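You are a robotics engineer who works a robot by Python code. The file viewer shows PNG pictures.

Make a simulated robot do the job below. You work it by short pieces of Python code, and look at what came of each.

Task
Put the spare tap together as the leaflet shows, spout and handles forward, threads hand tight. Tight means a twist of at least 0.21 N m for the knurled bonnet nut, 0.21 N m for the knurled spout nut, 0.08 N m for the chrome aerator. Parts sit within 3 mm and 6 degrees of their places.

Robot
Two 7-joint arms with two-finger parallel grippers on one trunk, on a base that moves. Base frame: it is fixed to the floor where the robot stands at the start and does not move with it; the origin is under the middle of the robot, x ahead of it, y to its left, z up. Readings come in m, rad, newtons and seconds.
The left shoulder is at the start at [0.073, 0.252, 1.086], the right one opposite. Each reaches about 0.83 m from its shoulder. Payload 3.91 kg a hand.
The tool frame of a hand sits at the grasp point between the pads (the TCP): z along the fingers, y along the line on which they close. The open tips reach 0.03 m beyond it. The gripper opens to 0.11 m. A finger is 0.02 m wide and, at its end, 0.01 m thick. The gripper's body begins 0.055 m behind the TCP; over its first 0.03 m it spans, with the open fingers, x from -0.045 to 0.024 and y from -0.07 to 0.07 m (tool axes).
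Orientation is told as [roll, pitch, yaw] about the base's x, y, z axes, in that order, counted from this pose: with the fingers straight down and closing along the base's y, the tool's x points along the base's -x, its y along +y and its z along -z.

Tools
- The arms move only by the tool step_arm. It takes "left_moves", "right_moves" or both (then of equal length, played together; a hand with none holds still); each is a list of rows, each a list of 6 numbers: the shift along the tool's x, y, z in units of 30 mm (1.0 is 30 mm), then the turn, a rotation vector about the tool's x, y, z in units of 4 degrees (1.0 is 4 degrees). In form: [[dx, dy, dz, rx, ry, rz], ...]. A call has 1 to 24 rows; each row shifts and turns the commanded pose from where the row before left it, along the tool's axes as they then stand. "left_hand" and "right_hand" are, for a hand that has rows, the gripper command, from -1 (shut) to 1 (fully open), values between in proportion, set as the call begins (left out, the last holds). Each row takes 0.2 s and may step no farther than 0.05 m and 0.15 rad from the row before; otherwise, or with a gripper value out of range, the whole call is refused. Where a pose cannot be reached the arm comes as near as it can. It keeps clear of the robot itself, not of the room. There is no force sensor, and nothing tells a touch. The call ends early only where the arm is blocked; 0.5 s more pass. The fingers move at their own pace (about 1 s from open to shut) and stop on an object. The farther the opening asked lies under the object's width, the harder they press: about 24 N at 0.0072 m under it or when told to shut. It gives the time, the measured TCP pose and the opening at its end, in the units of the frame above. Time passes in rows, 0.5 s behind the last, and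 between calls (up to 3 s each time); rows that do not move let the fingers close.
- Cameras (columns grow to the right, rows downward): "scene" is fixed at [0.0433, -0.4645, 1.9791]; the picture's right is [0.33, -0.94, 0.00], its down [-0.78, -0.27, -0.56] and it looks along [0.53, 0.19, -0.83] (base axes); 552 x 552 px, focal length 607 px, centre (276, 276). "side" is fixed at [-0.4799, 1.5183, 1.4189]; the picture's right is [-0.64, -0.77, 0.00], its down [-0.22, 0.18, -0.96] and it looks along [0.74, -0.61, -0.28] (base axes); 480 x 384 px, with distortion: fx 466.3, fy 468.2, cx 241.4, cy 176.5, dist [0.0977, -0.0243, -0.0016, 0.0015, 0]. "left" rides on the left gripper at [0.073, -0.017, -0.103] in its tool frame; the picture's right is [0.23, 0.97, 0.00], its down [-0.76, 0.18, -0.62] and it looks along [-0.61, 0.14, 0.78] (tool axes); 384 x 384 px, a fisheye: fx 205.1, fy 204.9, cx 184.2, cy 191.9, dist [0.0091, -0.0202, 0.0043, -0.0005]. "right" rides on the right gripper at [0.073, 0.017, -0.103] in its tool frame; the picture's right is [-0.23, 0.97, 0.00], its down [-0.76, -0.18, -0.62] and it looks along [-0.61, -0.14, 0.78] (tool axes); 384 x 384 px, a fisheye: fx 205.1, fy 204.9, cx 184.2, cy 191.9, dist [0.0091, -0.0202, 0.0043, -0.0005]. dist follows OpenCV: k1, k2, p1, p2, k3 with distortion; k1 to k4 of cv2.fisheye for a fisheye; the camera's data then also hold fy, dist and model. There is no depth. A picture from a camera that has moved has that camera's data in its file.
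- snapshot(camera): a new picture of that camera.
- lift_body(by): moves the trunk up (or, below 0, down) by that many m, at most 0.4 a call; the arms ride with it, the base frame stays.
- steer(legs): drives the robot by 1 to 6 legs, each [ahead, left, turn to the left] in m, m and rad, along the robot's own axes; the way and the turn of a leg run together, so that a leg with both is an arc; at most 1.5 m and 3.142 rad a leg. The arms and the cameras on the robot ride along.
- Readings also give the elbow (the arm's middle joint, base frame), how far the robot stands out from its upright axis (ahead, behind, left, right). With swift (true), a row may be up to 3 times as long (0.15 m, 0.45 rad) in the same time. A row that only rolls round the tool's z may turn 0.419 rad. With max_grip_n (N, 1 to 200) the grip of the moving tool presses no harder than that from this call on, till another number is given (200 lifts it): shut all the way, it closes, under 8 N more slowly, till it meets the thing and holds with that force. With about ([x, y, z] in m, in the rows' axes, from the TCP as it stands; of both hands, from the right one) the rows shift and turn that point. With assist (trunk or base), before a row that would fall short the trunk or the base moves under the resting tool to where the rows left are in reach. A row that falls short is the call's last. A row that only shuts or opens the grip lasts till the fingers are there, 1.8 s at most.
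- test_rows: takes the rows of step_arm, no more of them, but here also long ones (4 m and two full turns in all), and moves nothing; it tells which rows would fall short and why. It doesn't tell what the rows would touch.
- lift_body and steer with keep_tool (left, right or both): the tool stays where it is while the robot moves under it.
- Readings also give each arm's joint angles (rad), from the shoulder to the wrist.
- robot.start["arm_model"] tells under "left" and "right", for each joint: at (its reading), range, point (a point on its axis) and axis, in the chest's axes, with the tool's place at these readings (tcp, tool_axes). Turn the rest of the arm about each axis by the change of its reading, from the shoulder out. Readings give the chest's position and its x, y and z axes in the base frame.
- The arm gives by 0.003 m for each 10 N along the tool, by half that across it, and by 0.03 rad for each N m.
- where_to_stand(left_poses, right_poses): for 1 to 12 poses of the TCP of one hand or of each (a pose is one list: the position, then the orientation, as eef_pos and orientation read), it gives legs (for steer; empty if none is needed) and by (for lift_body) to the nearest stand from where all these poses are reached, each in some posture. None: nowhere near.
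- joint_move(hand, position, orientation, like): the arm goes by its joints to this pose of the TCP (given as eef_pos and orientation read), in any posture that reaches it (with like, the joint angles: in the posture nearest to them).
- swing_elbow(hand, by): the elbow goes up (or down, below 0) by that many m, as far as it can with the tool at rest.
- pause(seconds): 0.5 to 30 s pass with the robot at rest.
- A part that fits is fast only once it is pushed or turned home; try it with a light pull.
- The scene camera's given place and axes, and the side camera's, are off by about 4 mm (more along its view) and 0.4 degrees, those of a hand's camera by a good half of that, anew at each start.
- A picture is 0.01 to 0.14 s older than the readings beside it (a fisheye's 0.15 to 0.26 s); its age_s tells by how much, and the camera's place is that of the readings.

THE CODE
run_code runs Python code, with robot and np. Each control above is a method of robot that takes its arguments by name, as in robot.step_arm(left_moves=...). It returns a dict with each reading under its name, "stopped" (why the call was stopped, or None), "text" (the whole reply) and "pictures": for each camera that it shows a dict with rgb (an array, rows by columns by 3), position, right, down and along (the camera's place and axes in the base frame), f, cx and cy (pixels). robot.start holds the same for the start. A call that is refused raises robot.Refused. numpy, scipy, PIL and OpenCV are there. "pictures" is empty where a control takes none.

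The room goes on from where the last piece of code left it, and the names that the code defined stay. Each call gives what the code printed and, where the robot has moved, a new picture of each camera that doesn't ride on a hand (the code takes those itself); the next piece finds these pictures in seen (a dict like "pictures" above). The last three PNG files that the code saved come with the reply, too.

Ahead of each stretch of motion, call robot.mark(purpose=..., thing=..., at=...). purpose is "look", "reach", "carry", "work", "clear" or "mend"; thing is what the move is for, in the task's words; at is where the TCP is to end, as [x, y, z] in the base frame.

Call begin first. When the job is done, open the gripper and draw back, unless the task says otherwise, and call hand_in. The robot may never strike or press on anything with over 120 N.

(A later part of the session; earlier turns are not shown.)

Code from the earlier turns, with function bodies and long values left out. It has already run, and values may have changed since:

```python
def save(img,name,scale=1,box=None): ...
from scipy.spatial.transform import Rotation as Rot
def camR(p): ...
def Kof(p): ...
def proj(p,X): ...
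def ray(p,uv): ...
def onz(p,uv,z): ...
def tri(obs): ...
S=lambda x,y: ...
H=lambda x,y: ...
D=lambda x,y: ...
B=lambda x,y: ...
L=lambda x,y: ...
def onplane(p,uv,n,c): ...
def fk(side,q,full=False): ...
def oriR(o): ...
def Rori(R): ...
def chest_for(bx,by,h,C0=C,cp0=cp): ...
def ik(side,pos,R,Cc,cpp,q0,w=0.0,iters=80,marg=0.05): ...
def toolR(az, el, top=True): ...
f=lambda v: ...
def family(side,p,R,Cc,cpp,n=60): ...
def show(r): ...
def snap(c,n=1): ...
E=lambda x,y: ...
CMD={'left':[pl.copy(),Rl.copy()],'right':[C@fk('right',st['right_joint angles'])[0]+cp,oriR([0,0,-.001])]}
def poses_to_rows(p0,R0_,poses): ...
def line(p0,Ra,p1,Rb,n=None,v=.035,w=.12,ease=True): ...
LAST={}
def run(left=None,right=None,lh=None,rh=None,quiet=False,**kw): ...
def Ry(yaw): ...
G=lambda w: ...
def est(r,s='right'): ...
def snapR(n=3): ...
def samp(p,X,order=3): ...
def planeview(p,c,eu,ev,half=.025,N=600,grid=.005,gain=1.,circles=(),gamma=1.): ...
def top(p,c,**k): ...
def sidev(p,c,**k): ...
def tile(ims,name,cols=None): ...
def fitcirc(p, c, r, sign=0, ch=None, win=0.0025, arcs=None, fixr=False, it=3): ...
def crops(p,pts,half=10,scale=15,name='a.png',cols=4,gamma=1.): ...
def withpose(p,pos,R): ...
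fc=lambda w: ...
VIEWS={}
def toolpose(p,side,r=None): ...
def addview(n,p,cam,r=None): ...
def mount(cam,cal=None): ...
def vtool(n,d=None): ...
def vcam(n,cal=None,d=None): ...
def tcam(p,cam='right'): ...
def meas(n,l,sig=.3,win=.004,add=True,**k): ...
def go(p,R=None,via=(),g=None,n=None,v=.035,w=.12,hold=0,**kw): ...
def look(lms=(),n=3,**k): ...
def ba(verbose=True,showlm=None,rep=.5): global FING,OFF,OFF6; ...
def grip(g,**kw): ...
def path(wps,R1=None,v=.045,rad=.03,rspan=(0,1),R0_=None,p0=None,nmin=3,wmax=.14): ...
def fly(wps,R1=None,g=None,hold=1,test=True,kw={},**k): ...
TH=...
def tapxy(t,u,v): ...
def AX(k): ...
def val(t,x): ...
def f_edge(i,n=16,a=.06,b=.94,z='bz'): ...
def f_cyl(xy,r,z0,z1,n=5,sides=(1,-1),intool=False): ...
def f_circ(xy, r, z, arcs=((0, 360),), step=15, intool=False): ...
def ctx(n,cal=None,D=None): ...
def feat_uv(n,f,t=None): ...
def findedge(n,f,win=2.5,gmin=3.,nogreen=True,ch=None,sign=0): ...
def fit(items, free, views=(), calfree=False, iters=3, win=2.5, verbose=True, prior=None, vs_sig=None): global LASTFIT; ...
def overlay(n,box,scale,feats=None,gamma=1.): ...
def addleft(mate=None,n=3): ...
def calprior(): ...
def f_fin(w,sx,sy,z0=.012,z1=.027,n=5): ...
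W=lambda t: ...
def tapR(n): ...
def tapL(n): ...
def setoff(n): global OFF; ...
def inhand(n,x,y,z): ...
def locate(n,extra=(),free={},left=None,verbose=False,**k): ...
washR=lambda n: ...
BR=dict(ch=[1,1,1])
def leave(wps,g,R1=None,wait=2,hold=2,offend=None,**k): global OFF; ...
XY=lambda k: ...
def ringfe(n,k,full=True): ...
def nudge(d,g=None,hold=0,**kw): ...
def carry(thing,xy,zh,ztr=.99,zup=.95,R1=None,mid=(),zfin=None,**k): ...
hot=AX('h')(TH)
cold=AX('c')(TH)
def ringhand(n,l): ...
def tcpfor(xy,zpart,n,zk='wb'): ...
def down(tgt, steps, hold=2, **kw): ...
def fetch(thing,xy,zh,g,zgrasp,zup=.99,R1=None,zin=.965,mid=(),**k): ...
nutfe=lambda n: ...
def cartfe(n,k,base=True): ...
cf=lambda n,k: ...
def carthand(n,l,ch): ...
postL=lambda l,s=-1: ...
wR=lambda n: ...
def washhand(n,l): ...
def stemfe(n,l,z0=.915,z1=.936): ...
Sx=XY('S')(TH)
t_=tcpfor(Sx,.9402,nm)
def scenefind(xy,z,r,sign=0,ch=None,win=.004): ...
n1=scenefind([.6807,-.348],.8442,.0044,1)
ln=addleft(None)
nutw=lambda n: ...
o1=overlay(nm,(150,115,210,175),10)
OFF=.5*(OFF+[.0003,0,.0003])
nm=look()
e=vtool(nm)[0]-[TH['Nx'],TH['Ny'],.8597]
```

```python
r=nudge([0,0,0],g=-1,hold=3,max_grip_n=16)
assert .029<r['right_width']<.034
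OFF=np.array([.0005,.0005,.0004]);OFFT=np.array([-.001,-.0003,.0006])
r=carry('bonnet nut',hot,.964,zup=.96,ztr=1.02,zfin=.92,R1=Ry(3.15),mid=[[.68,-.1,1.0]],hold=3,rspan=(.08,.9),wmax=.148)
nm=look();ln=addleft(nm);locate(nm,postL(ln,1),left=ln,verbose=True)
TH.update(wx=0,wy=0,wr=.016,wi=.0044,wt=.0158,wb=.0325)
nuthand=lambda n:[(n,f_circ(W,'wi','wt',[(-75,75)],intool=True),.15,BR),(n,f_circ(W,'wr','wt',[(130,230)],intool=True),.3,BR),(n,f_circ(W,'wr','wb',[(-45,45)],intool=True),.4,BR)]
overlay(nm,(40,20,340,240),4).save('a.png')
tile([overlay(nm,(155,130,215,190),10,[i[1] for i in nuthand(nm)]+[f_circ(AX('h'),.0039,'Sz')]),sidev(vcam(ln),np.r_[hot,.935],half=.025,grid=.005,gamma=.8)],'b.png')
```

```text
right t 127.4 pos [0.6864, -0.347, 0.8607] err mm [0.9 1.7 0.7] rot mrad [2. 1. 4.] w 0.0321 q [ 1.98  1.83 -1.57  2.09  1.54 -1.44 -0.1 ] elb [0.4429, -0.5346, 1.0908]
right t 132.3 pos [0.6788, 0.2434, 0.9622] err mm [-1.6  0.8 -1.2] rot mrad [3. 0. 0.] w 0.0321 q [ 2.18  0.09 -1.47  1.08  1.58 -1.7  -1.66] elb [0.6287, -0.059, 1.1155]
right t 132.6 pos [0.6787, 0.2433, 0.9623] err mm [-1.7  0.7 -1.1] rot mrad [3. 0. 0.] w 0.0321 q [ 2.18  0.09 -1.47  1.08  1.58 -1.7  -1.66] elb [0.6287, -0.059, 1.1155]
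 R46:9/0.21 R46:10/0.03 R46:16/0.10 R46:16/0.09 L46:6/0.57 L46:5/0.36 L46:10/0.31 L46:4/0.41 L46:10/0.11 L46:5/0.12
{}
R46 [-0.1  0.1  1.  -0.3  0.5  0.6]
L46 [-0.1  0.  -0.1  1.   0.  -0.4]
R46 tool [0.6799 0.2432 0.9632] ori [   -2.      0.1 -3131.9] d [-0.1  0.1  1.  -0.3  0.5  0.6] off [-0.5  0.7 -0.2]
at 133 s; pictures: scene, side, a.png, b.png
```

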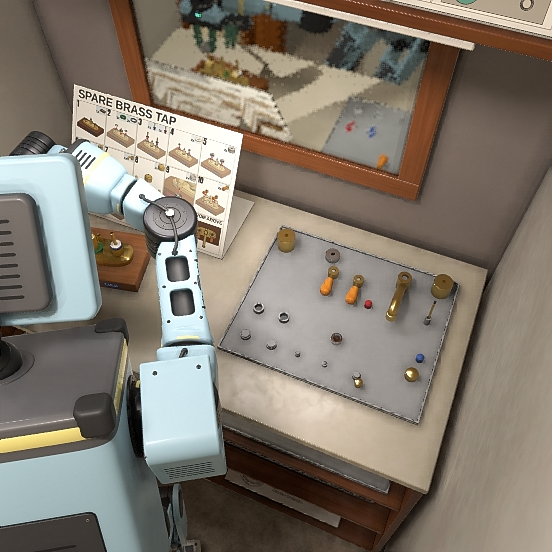

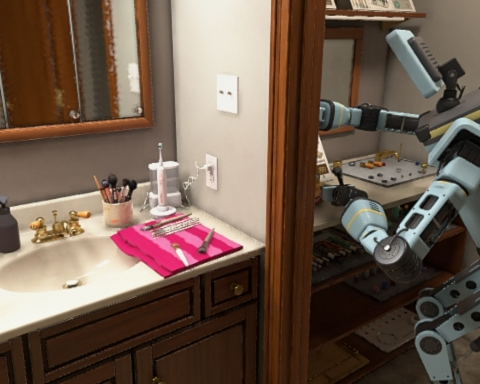

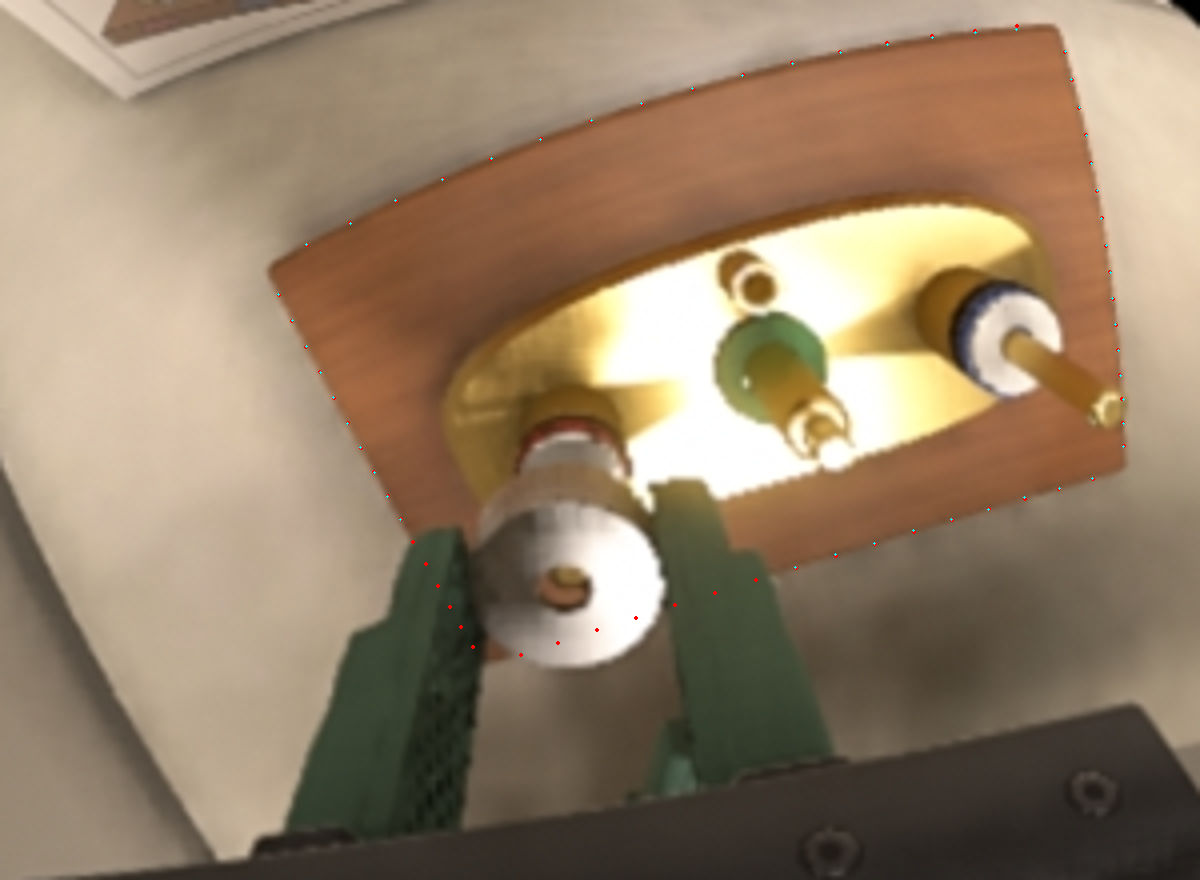

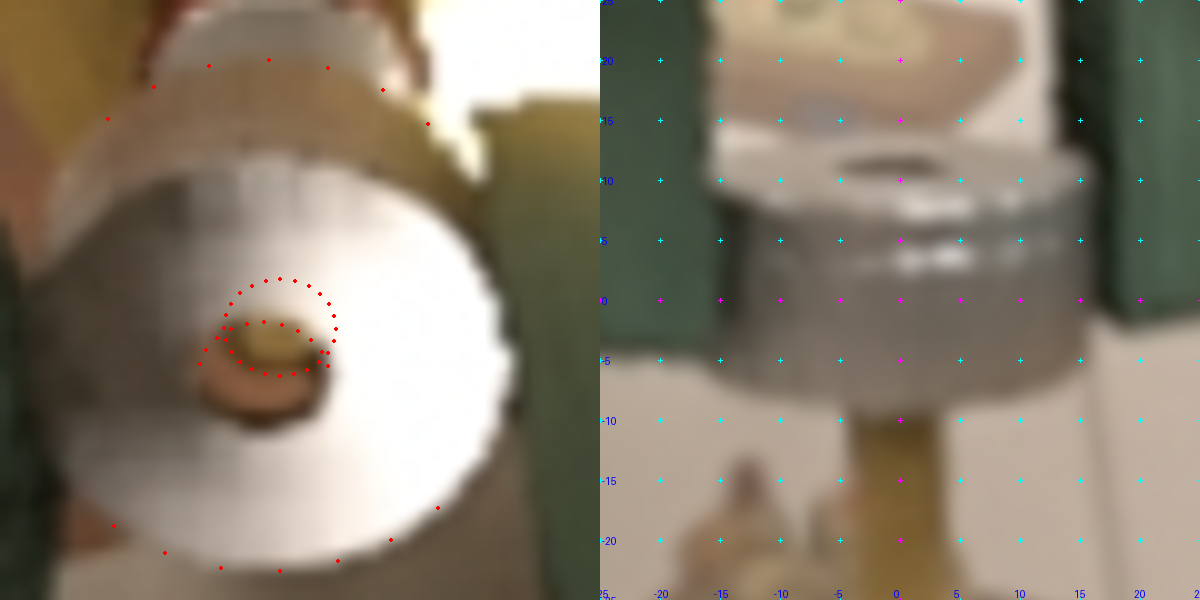

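```python
fit(nuthand(nm)+[(ln,f_circ(W,'wr','wb',[(-40,40)],intool=True),.3,BR)],dict(wx=.001,wy=.0005,wt=.001,wb=.001,wr=.0003))
nR46=nm
e=inhand(nm,TH['wx'],TH['wy'],TH['wt'])-np.r_[hot,TH['Sz']];print('nut top-stem mm',np.round(e*1000,1))
OFF=OFF+[0,-.0002,.0002]
r=down(tcpfor(hot,.9402,nm,'wt'),[.005,.003,.001,-.001,-.003],hold=2)
nm=look();ln=addleft(nm);locate(nm,postL(ln,1),left=ln)
e=inhand(nm,TH['wx'],TH['wy'],TH['wt'])-np.r_[hot,TH['Sz']];print('nut top-stem mm',np.round(e*1000,1))
tile([overlay(nm,(155,130,215,190),10,[i[1] for i in nuthand(nm)]),sidev(vcam(ln),np.r_[hot,.93],half=.025,grid=.005,gamma=.8)],'b.png')
```

```text
R46:11/0.20 R46:7/0.25 R46:7/0.34 L46:6/0.12
{'wx': '-0.1±0.2', 'wy': '0.0±0.1', 'wt': '16.8±0.4', 'wb': '32.9±0.2', 'wr': '16.2±0.2'}
nut top-stem mm [0.4 1.  6.2]
right t 134.1 pos [0.6797, 0.2425, 0.9543] err mm [-0.3  0.7  0.3] rot mrad [3. 0. 0.] w 0.0321 q [ 2.17  0.09 -1.49  1.09  1.59 -1.67 -1.65] elb [0.6262, -0.0596, 1.1121]
R47 tool [0.6795 0.2422 0.9546] ori [   -2.8     0.7 -3131.6] d [-0.8  0.1  0.8 -0.2  0.6  0.5] off [-0.5  0.4  0.6]
nut top-stem mm [-0.  -0.  -2.4]
at 134 s; pictures: scene, side, b.png
```

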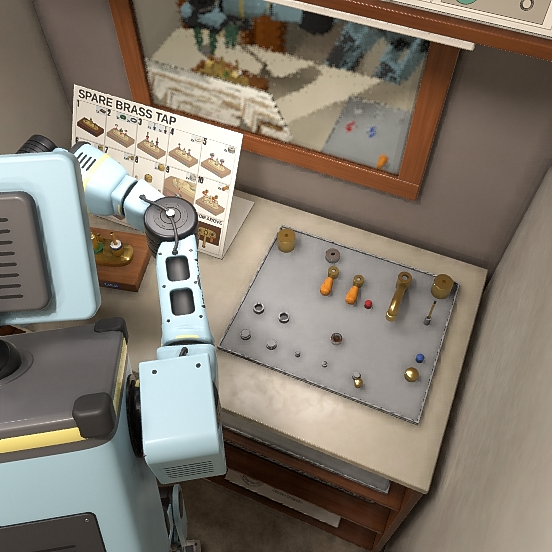

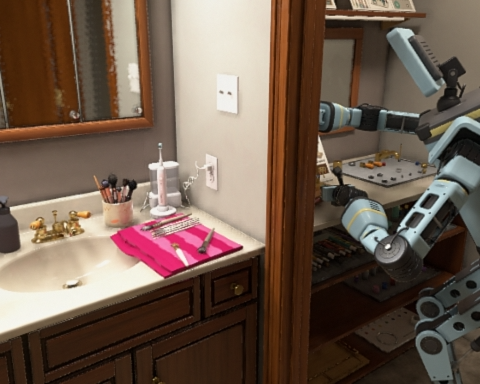

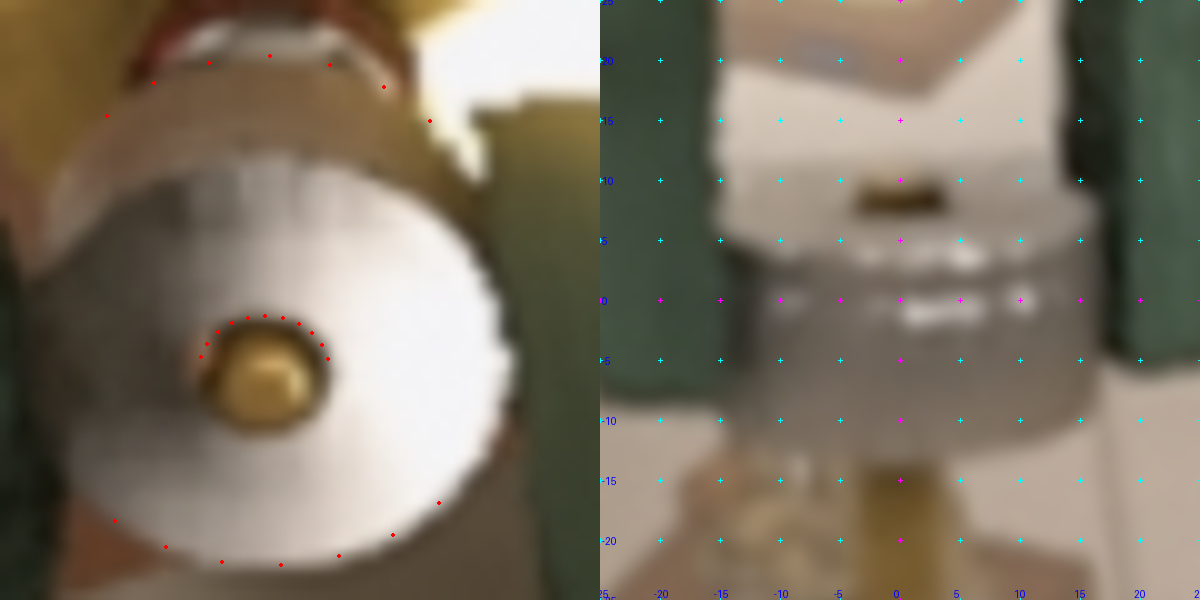

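```python
YAW=[3.15]
def spin(dyaw,dz=0,dxy=(0,0),step=.145,g=None,pre=0,hold=2,zs=None,**kw):
    p0=CMD['right'][0].copy();Ra=CMD['right'][1];n=max(1,int(np.ceil(abs(dyaw)/step)))
    ps=[(p0,Ra)]*pre+[(p0+np.r_[np.array(dxy)*k/n,dz*(k/n if zs is None else zs(k/n))],Ra@Rot.from_rotvec([0,0,-dyaw*k/n]).as_matrix()) for k in range(1,n+1)]
    ps+=ps[-1:]*hold;YAW[0]+=dyaw
    for i in range(0,len(ps),24):
        t=robot.test_rows(right_moves=poses_to_rows(*CMD['right'],ps[i:i+24]))['text']
        if 'every row is in reach' not in t: print(t);YAW[0]-=dyaw;raise Exception('reach')
        r=run(right=ps[i:i+24],rh=g if i==0 else None,**kw)
        if r['stopped']: break
    return r
dz=.8915-(vtool(nm)[0][2]-TH['wb'])
r=spin(1.15,dz,zs=lambda s:1-(1-s)**1.8,hold=3)
nm=look();ln=addleft(nm);locate(nm,postL(ln,1),left=ln)
print('nut bottom',inhand(nm,TH['wx'],TH['wy'],TH['wb'])-np.r_[hot,0])
tile([overlay(nm,(155,130,215,190),10,[i[1] for i in nuthand(nm)]),sidev(vcam(ln),np.r_[hot,.895],half=.025,grid=.005,gamma=.8)],'b.png')
for rows in ([[0,0,.004,0,0,5.9]],[[0,0,0,0,0,5.9]]*13):
    try: print(robot.test_rows(right_moves=rows)['text'])
    except Exception as ex: print(ex)
print(r['text'])
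```

```text
right t 136.4 pos [0.6799, 0.2426, 0.9261] err mm [-0.1  0.8  2.3] rot mrad [ 2. -2. -1.] w 0.0324 q [ 2.11  0.09 -1.49  1.1   1.54 -1.64 -2.8 ] elb [0.628, -0.0586, 1.0961]
R48 tool [0.6797 0.2423 0.9259] ori [    0.2     3.  -1983.4] d [-0.3 -0.6  0.6 -0.3  0.1  1. ] off [-0.4  0.5  2.1]
nut bottom [0.0003 0.     0.8929]
every row is in reach
every row is in reach
t: 136.4
left_eef_pos: [0.5633, 0.2361, 0.8958]
left_orientation: [-0.012, 1.429, 2.699]
left_width: 0.0035
left_joint angles: [1.021, 0.689, -0.892, 2.168, -2.679, 0.44, 0.367]
left_elbow: [0.1318, 0.4627, 0.8589]
right_eef_pos: [0.6799, 0.2426, 0.9261]
right_orientation: [0.001, 0.003, -1.984]
right_width: 0.0324
right_joint angles: [2.108, 0.094, -1.492, 1.1, 1.539, -1.642, -2.798]
right_elbow: [0.628, -0.0586, 1.0961]
right joints allow a turn about the tool's z of: [5.76, -0.175]
trunk travel left (down, up): [-0.35, 0.164]
robot x, y, heading: [0.1517, -0.0291, 0.493]
stands out: [0.69, 0.305, 0.523, 0.323]
chest position: [0.1982, -0.0045, 1.0998]
chest axes: [[0.758, 0.4105, -0.5068], [-0.4762, 0.8793, 0.0], [0.4456, 0.2414, 0.8621]]
at 136 s; pictures: scene, side, b.png
```

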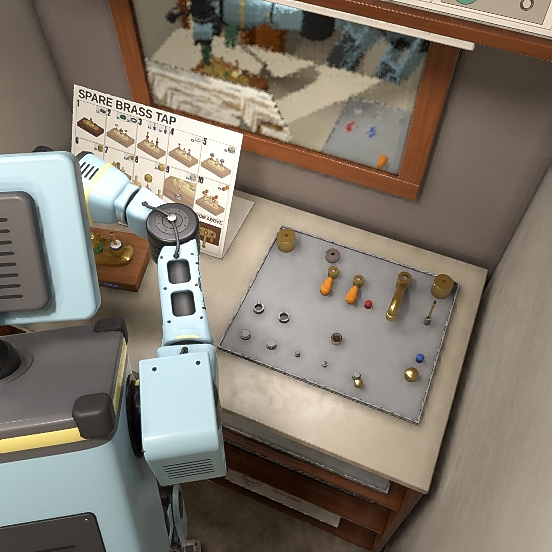

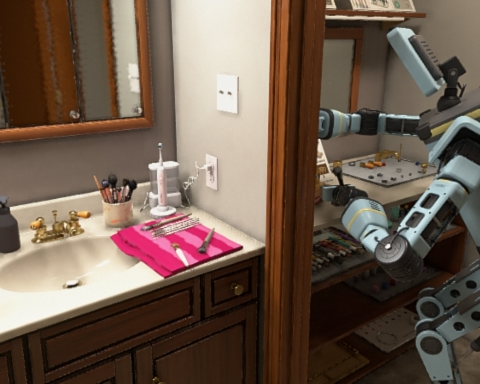

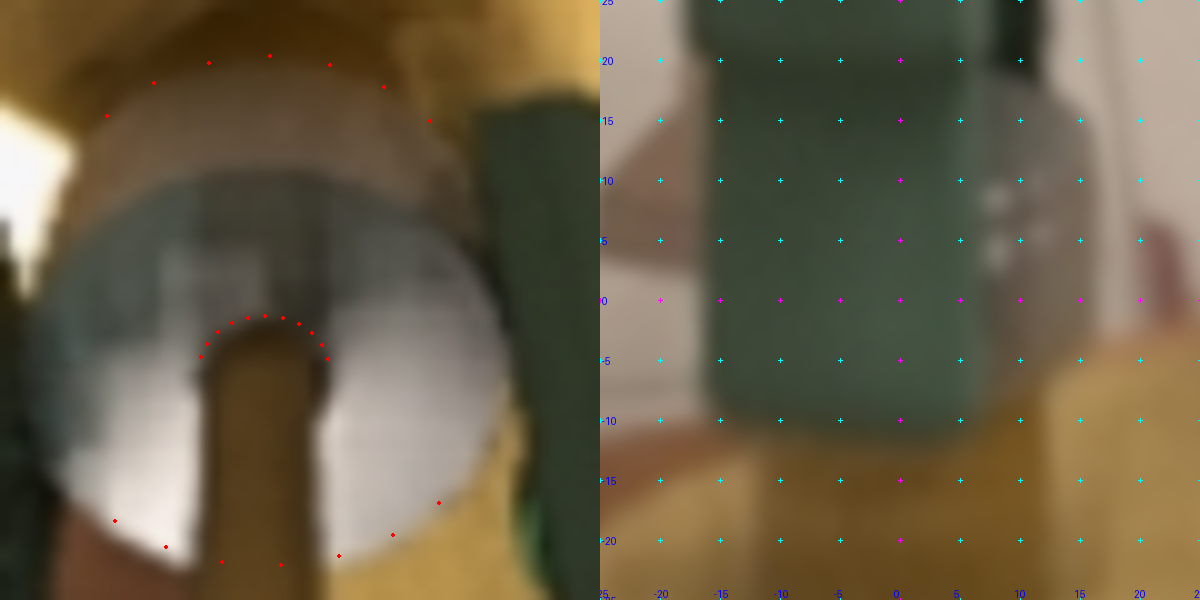

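```python
robot.mark(purpose='work',thing='bonnet nut',at=[float(hot[0]),float(hot[1]),.921])
def state(xy,s=1,box=(155,130,215,190),zc=.895,img=True):
    global nm,ln
    nm=look();ln=addleft(nm);tp,tR=locate(nm,postL(ln,s) if s else [],left=ln)
    lag=Rot.from_matrix(tR@CMD['right'][1].T).as_rotvec()[2];lag2=Rot.from_matrix(oriR(LAST['right_orientation'])@CMD['right'][1].T).as_rotvec()[2]
    print('yaw %.2f lag mrad vision %.1f reading %.1f'%(YAW[0],lag*1000,lag2*1000),'left d',np.round(VIEWS[ln]['d']*1000,1))
    if img: return [overlay(nm,box,10,[i[1] for i in nuthand(nm)]),sidev(vcam(ln),np.r_[xy,zc],half=.025,grid=.005,gamma=.8)]
r=spin(-4.15,-.0017,step=.35,hold=3)
tile(state(hot),'a.png')
```

```text
right t 139.5 pos [0.6797, 0.2426, 0.925] err mm [-0.3  0.8  2.9] rot mrad [-2.  4.  2.] w 0.0323 q [ 2.08  0.09 -1.44  1.1   1.49 -1.68  1.35] elb [0.6273, -0.063, 1.086]
R49 tool [0.6793 0.2422 0.9247] ori [ -1.3   4.4 151.5] d [-0.6 -0.   0.4  0.2 -0.2  0.2] off [-0.7  0.4  2.6]
yaw 0.15 lag mrad vision 1.5 reading 2.0 left d [-0.6 -0.   0.4  0.7 -0.2 -0.4]
at 140 s; pictures: scene, side, a.png
```

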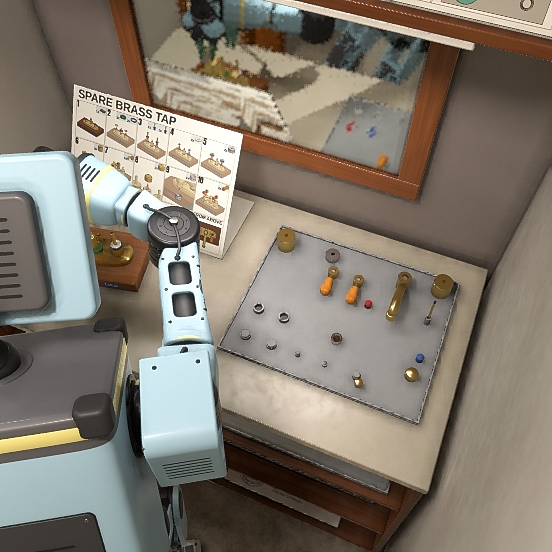

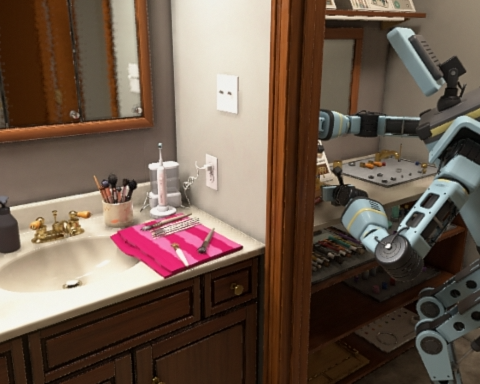

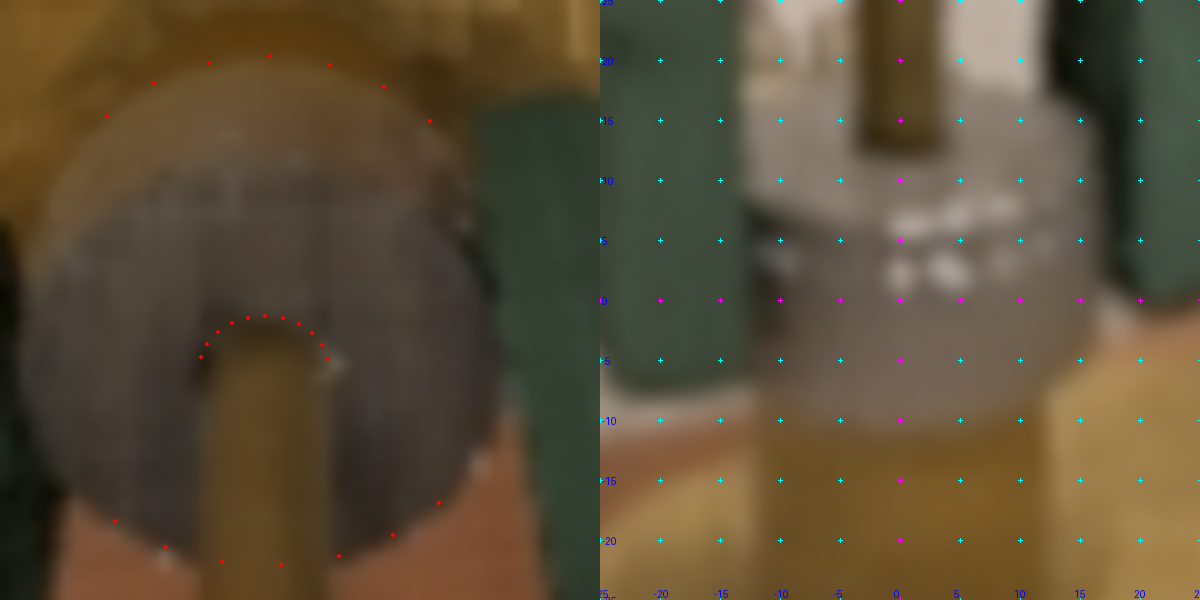

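```python
PITCH=.0018
r=spin(-1.53,+.0013,step=.35,hold=0)
r=spin(5.7,0,step=.41,g=G(.040),pre=2,hold=0)
r=spin(-5.7,-PITCH*5.7/2/np.pi,step=.38,g=-1,pre=3,hold=3,max_grip_n=12)
tile(state(hot),'a.png')
```

```text
right t 141.0 pos [0.6801, 0.2431, 0.9246] err mm [0.1 1.3 1.2] rot mrad [-2.  2.  4.] w 0.0323 q [ 2.05  0.09 -1.4   1.1   1.45 -1.7   2.88] elb [0.6302, -0.0574, 1.0786]
right t 144.9 pos [0.6793, 0.2419, 0.9244] err mm [-0.7  0.1  1. ] rot mrad [-4. -2.  9.] w 0.0403 q [ 2.11  0.09 -1.5   1.1   1.54 -1.64 -2.82] elb [0.6286, -0.062, 1.0932]
right t 149.6 pos [0.6791, 0.242, 0.9233] err mm [-0.9  0.2  1.5] rot mrad [ 1. -2.  5.] w 0.0315 q [ 2.06  0.09 -1.41  1.1   1.46 -1.69  2.88] elb [0.6288, -0.0595, 1.0798]
R50 tool [0.6796 0.2414 0.9234] ori [    1.5     0.9 -1374.8] d [-0.2 -0.2  0.8 -0.2  0.1  0.2] off [-0.4 -0.4  1.6]
yaw -1.38 lag mrad vision 5.2 reading 5.0 left d [-0.1 -0.  -0.1  0.5  0.1 -0.3]
at 150 s; pictures: scene, side, a.png
```

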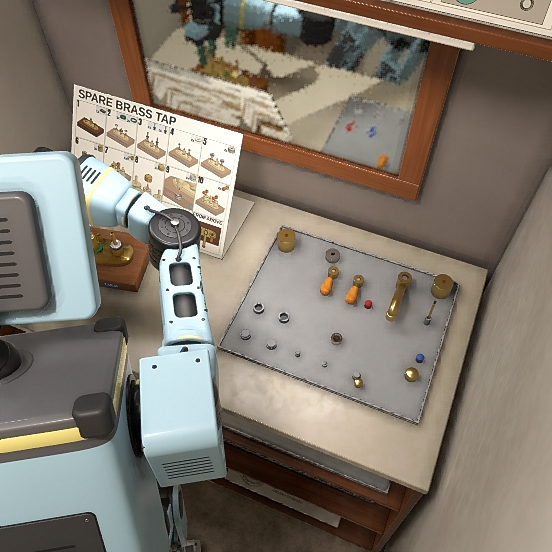

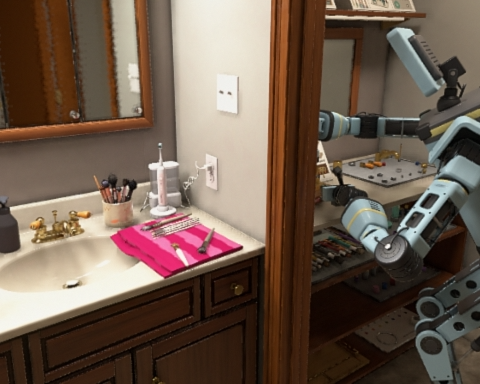

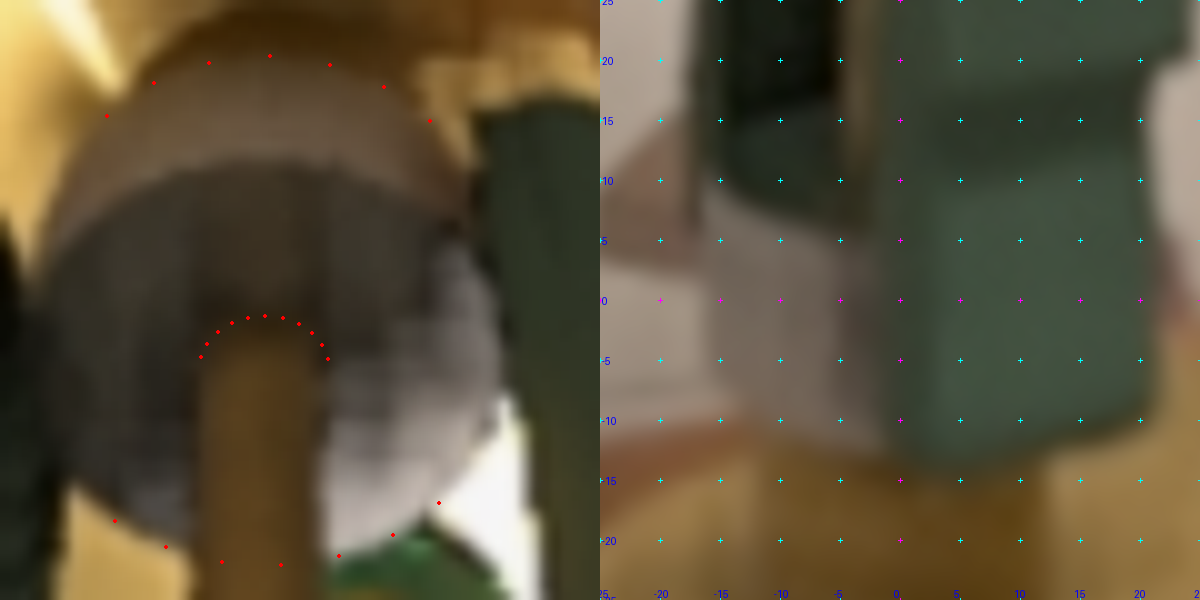

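```python
r=spin(5.7,0,step=.41,g=G(.040),pre=2,hold=0)
r=spin(-5.7,-.0014,step=.38,g=-1,pre=3,hold=3,max_grip_n=12)
tile(state(hot),'a.png')
```

```text
right t 153.9 pos [0.6792, 0.2416, 0.9232] err mm [-0.8 -0.2  1.4] rot mrad [-1. -1.  7.] w 0.0408 q [ 2.1   0.09 -1.48  1.1   1.53 -1.65 -2.83] elb [0.6287, -0.0596, 1.0907]
right t 158.6 pos [0.6802, 0.2422, 0.9217] err mm [0.2 0.4 1.3] rot mrad [-2. -2.  5.] w 0.032 q [ 2.05  0.09 -1.4   1.1   1.45 -1.69  2.88] elb [0.6281, -0.0556, 1.0789]
R51 tool [0.6797 0.2413 0.9219] ori [    1.     -1.5 -1375. ] d [-1.2 -2.   0.7 -0.5  0.3  0.3] off [-0.3 -0.5  1.6]
yaw -1.38 lag mrad vision 5.0 reading 5.0 left d [-0.5  0.2  0.2  0.4  0.1 -0.4]
at 159 s; pictures: scene, side, a.png
```

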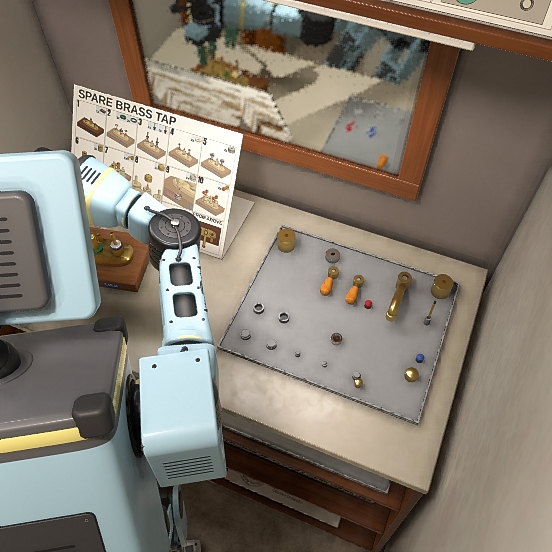

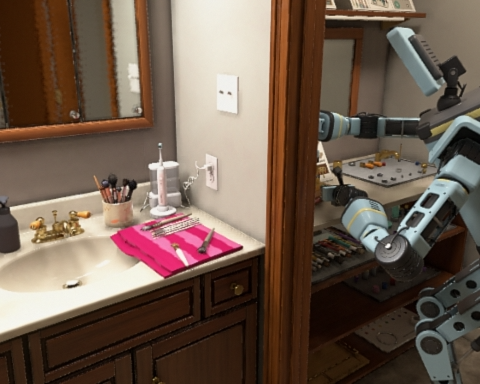

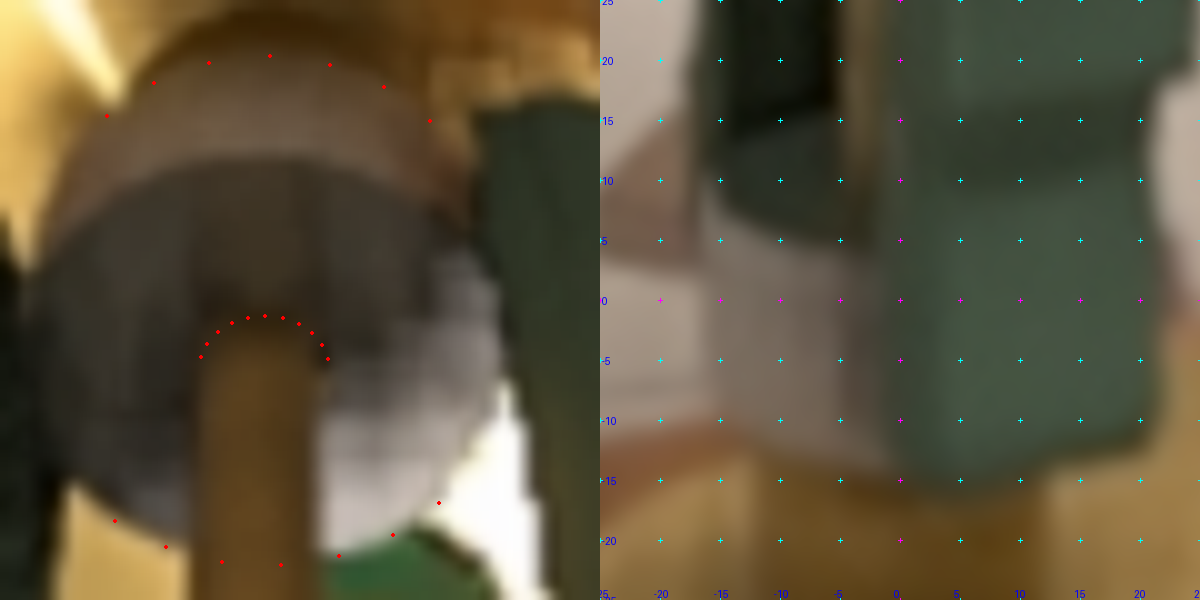

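```python
def nutz(l,xy,z0,r=.016,arc=(-50,-15)):
    TH['tmpz']=z0;fit([(l,f_circ(lambda t:np.array(xy),r,'tmpz',[arc],step=5),.2,dict(ch=[-.5,0,1]))],dict(tmpz=.003),verbose=False);return TH['tmpz']
print([round(nutz(l,hot,z),4) for l,z in[('L49',.891),('L50',.8895),('L51',.888)]])
r=spin(5.7,0,step=.41,g=G(.040),pre=2,hold=0)
r=spin(-5.7,-.001,step=.38,g=-1,pre=3,hold=3,max_grip_n=12)
tile(state(hot),'a.png');print(nutz(ln,hot,.887))
```

```text
[0.8921, 0.8904, 0.8891]
right t 162.5 pos [0.6801, 0.2425, 0.9212] err mm [0.1 0.7 0.8] rot mrad [ 2. -1.  9.] w 0.0398 q [ 2.09  0.09 -1.49  1.1   1.53 -1.64 -2.83] elb [0.6308, -0.0624, 1.093]
right t 167.2 pos [0.6797, 0.242, 0.9192] err mm [-0.3  0.2 -0.2] rot mrad [ 2. -1.  5.] w 0.032 q [ 2.06  0.09 -1.4   1.11  1.45 -1.69  2.88] elb [0.6282, -0.0632, 1.0777]
R52 tool [0.6797 0.2413 0.9198] ori [    0.6     1.7 -1374. ] d [-0.4 -0.8  1.  -0.4  0.2  1.6] off [-0.3 -0.5  0.4]
yaw -1.38 lag mrad vision 6.0 reading 5.0 left d [-0.3  0.2  0.1  0.7  0.  -0.1]
0.888756234946321
at 167 s; pictures: scene, side, a.png
```

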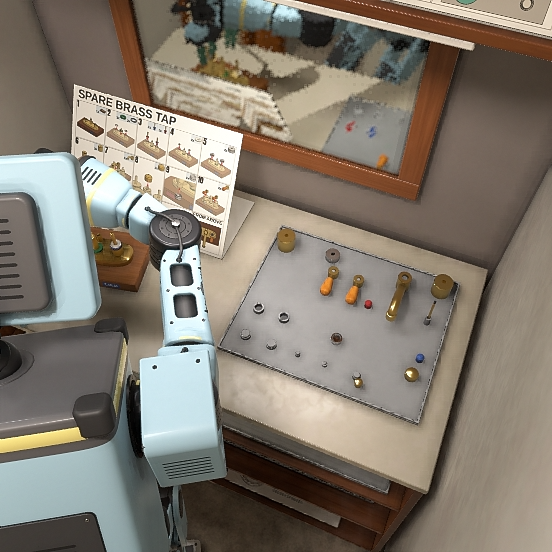

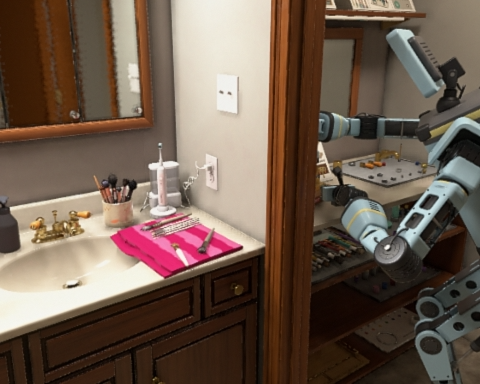

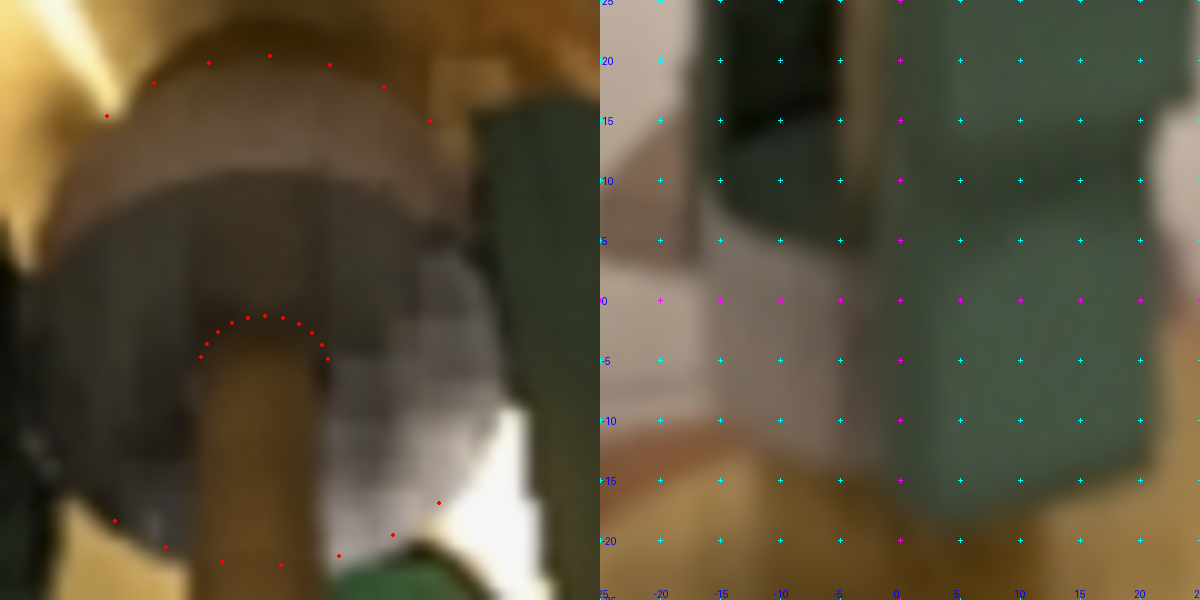

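```python
def twist(steps,grip_n,pre=3,dz=0):
    p0=CMD['right'][0].copy();Ra=CMD['right'][1];a=np.cumsum(steps);t0=LAST['t']
    ps=[(p0,Ra)]*pre+[(p0+[0,0,dz*x/a[-1]],Ra@Rot.from_rotvec([0,0,x]).as_matrix()) for x in a];YAW[0]-=a[-1]
    r=run(right=ps,rh=-1 if pre else None,max_grip_n=grip_n);print('call took',round(r['t']-t0,2),'rows',len(ps)*.2);return r
r=spin(2.3,0,step=.41,g=G(.040),pre=2,hold=0)
SLOW=[.15,.2,.15,.1,.05,.03,.02,.02,.02]
r=twist(SLOW,18)
tile(state(hot),'a.png');print('age',VIEWS[nm]['p']['age_s'],nutz(ln,hot,.8885,arc=(-20,30)))
r=robot.pause(seconds=.5);LAST.update(r);state(hot,img=False)
```

```text
right t 169.5 pos [0.6797, 0.2417, 0.9192] err mm [-0.3 -0.1 -0.2] rot mrad [2. 2. 5.] w 0.0398 q [ 2.06  0.09 -1.44  1.1   1.48 -1.66  0.57] elb [0.6289, -0.0602, 1.0868]
right t 172.7 pos [0.6795, 0.242, 0.9194] err mm [-0.5  0.2  0. ] rot mrad [ 0. -1. 12.] w 0.0318 q [ 2.05  0.09 -1.43  1.1   1.46 -1.68  1.31] elb [0.6309, -0.0626, 1.0796]
call took 3.2 rows 2.4000000000000004
R53 tool [0.6806 0.2423 0.9198] ori [ -1.   -0.5 195.7] d [ 0.7 -0.2  0.9 -0.6 -0.2  3.4] off [0.5 0.5 0.4]
yaw 0.18 lag mrad vision 15.7 reading 12.0 left d [-0.1 -0.2 -0.   0.7  0.  -0.2]
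age 0.212 0.8887573162429998
R54 tool [0.6796 0.2421 0.9199] ori [  0.6  -1.2 188.2] d [-0.6  0.9  0.5  0.1 -0.2  1.3] off [-0.4  0.3  0.5]
yaw 0.18 lag mrad vision 8.2 reading 5.0 left d [-0.3 -0.1  0.1  0.6 -0.1 -0.3]
at 173 s; pictures: scene, side, a.png
```

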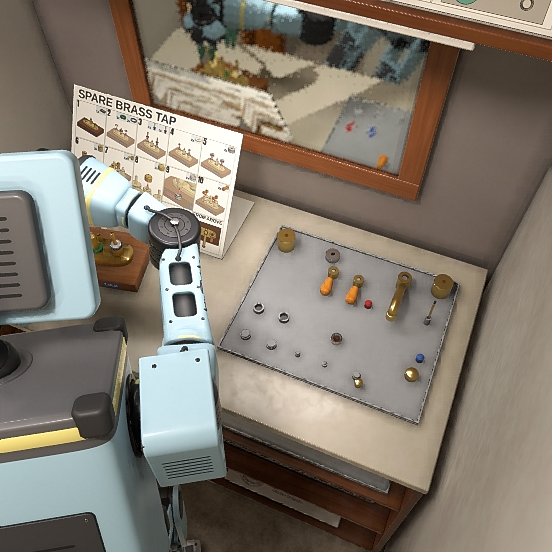

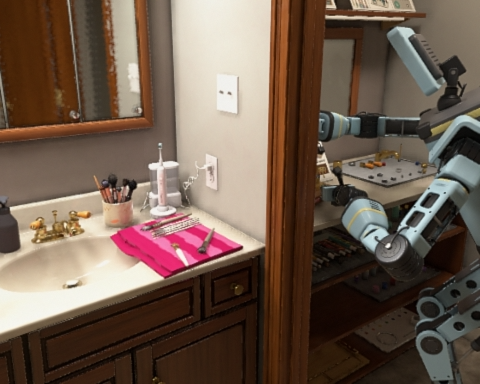

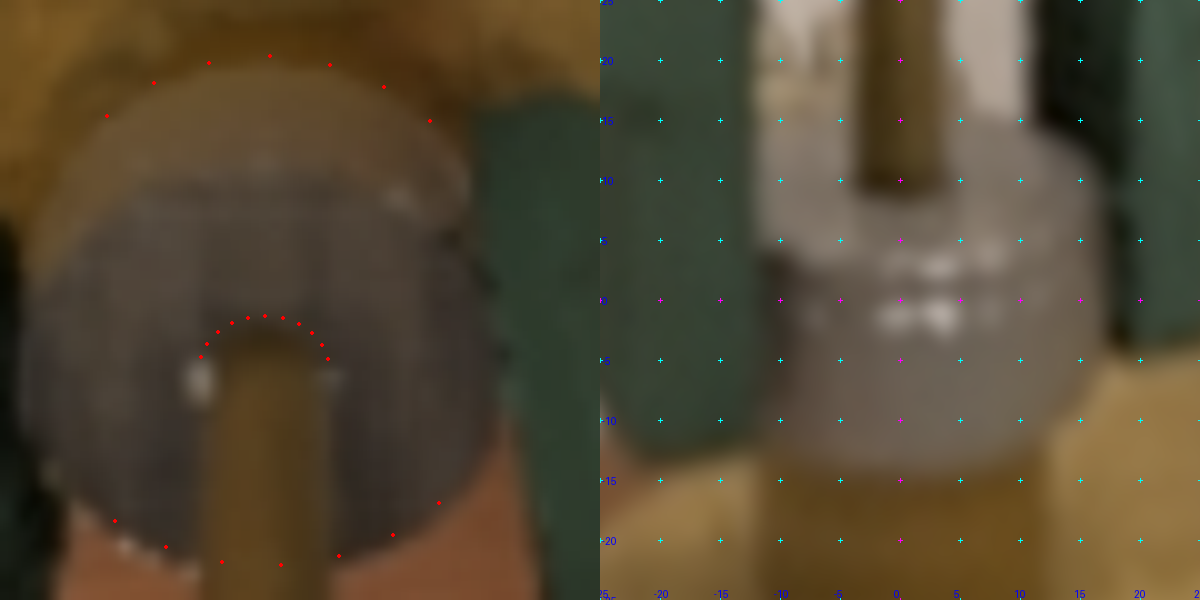

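```python
n2=scenefind(onz(vcam('sc'),S(530,198),.8442)[:2],.8442,.0044,1,win=.003)
OFF=np.array([-.0003,.0002,.0005]);OFFM=np.array([.0003,0,0])
r=fetch('bonnet nut',n2,.890,G(.044),.860,zup=1.005,zin=.96,R1=Ry(.55),mid=[[.70,-.16,1.0]],hold=3)
nm=look();save(VIEWS[nm]['p']['rgb'],'a.png',3)
TH.update(Nx=n2[0],Ny=n2[1],nz=.8442);fit(nutw(nm),dict(Nx=.002,Ny=.002),win=3.5);overlay(nm,(150,115,210,175),10).save('b.png')
ln=addleft(None);fit(tapL(ln),{},[ln],verbose=False);tile([sidev(vcam(ln),np.r_[q,.905],half=.025,gamma=.8) for q in(hot,cold)],'c.png')
```

```text
scene [ 0.8676 -0.3148  0.8442] 0.0035 0.3
right t 178.4 pos [0.8706, -0.3132, 0.8899] err mm [ 3.3  1.6 -0.1] rot mrad [-2.  3.  2.] w 0.0437 q [ 1.99  1.3  -1.44  1.31  1.54 -1.58 -0.04] elb [0.5876, -0.4395, 1.0798]
right t 178.7 pos [0.8707, -0.3131, 0.8898] err mm [ 3.4  1.7 -0.2] rot mrad [-2.  3.  2.] w 0.0437 q [ 1.99  1.3  -1.44  1.31  1.54 -1.58 -0.04] elb [0.5876, -0.4395, 1.0798]
 R55:11/0.09 R55:10/0.44 R55:9/0.11
{'Nx': '868.8±0.1', 'Ny': '-316.2±0.1'}
at 179 s; pictures: scene, side, a.png, b.png, c.png
```

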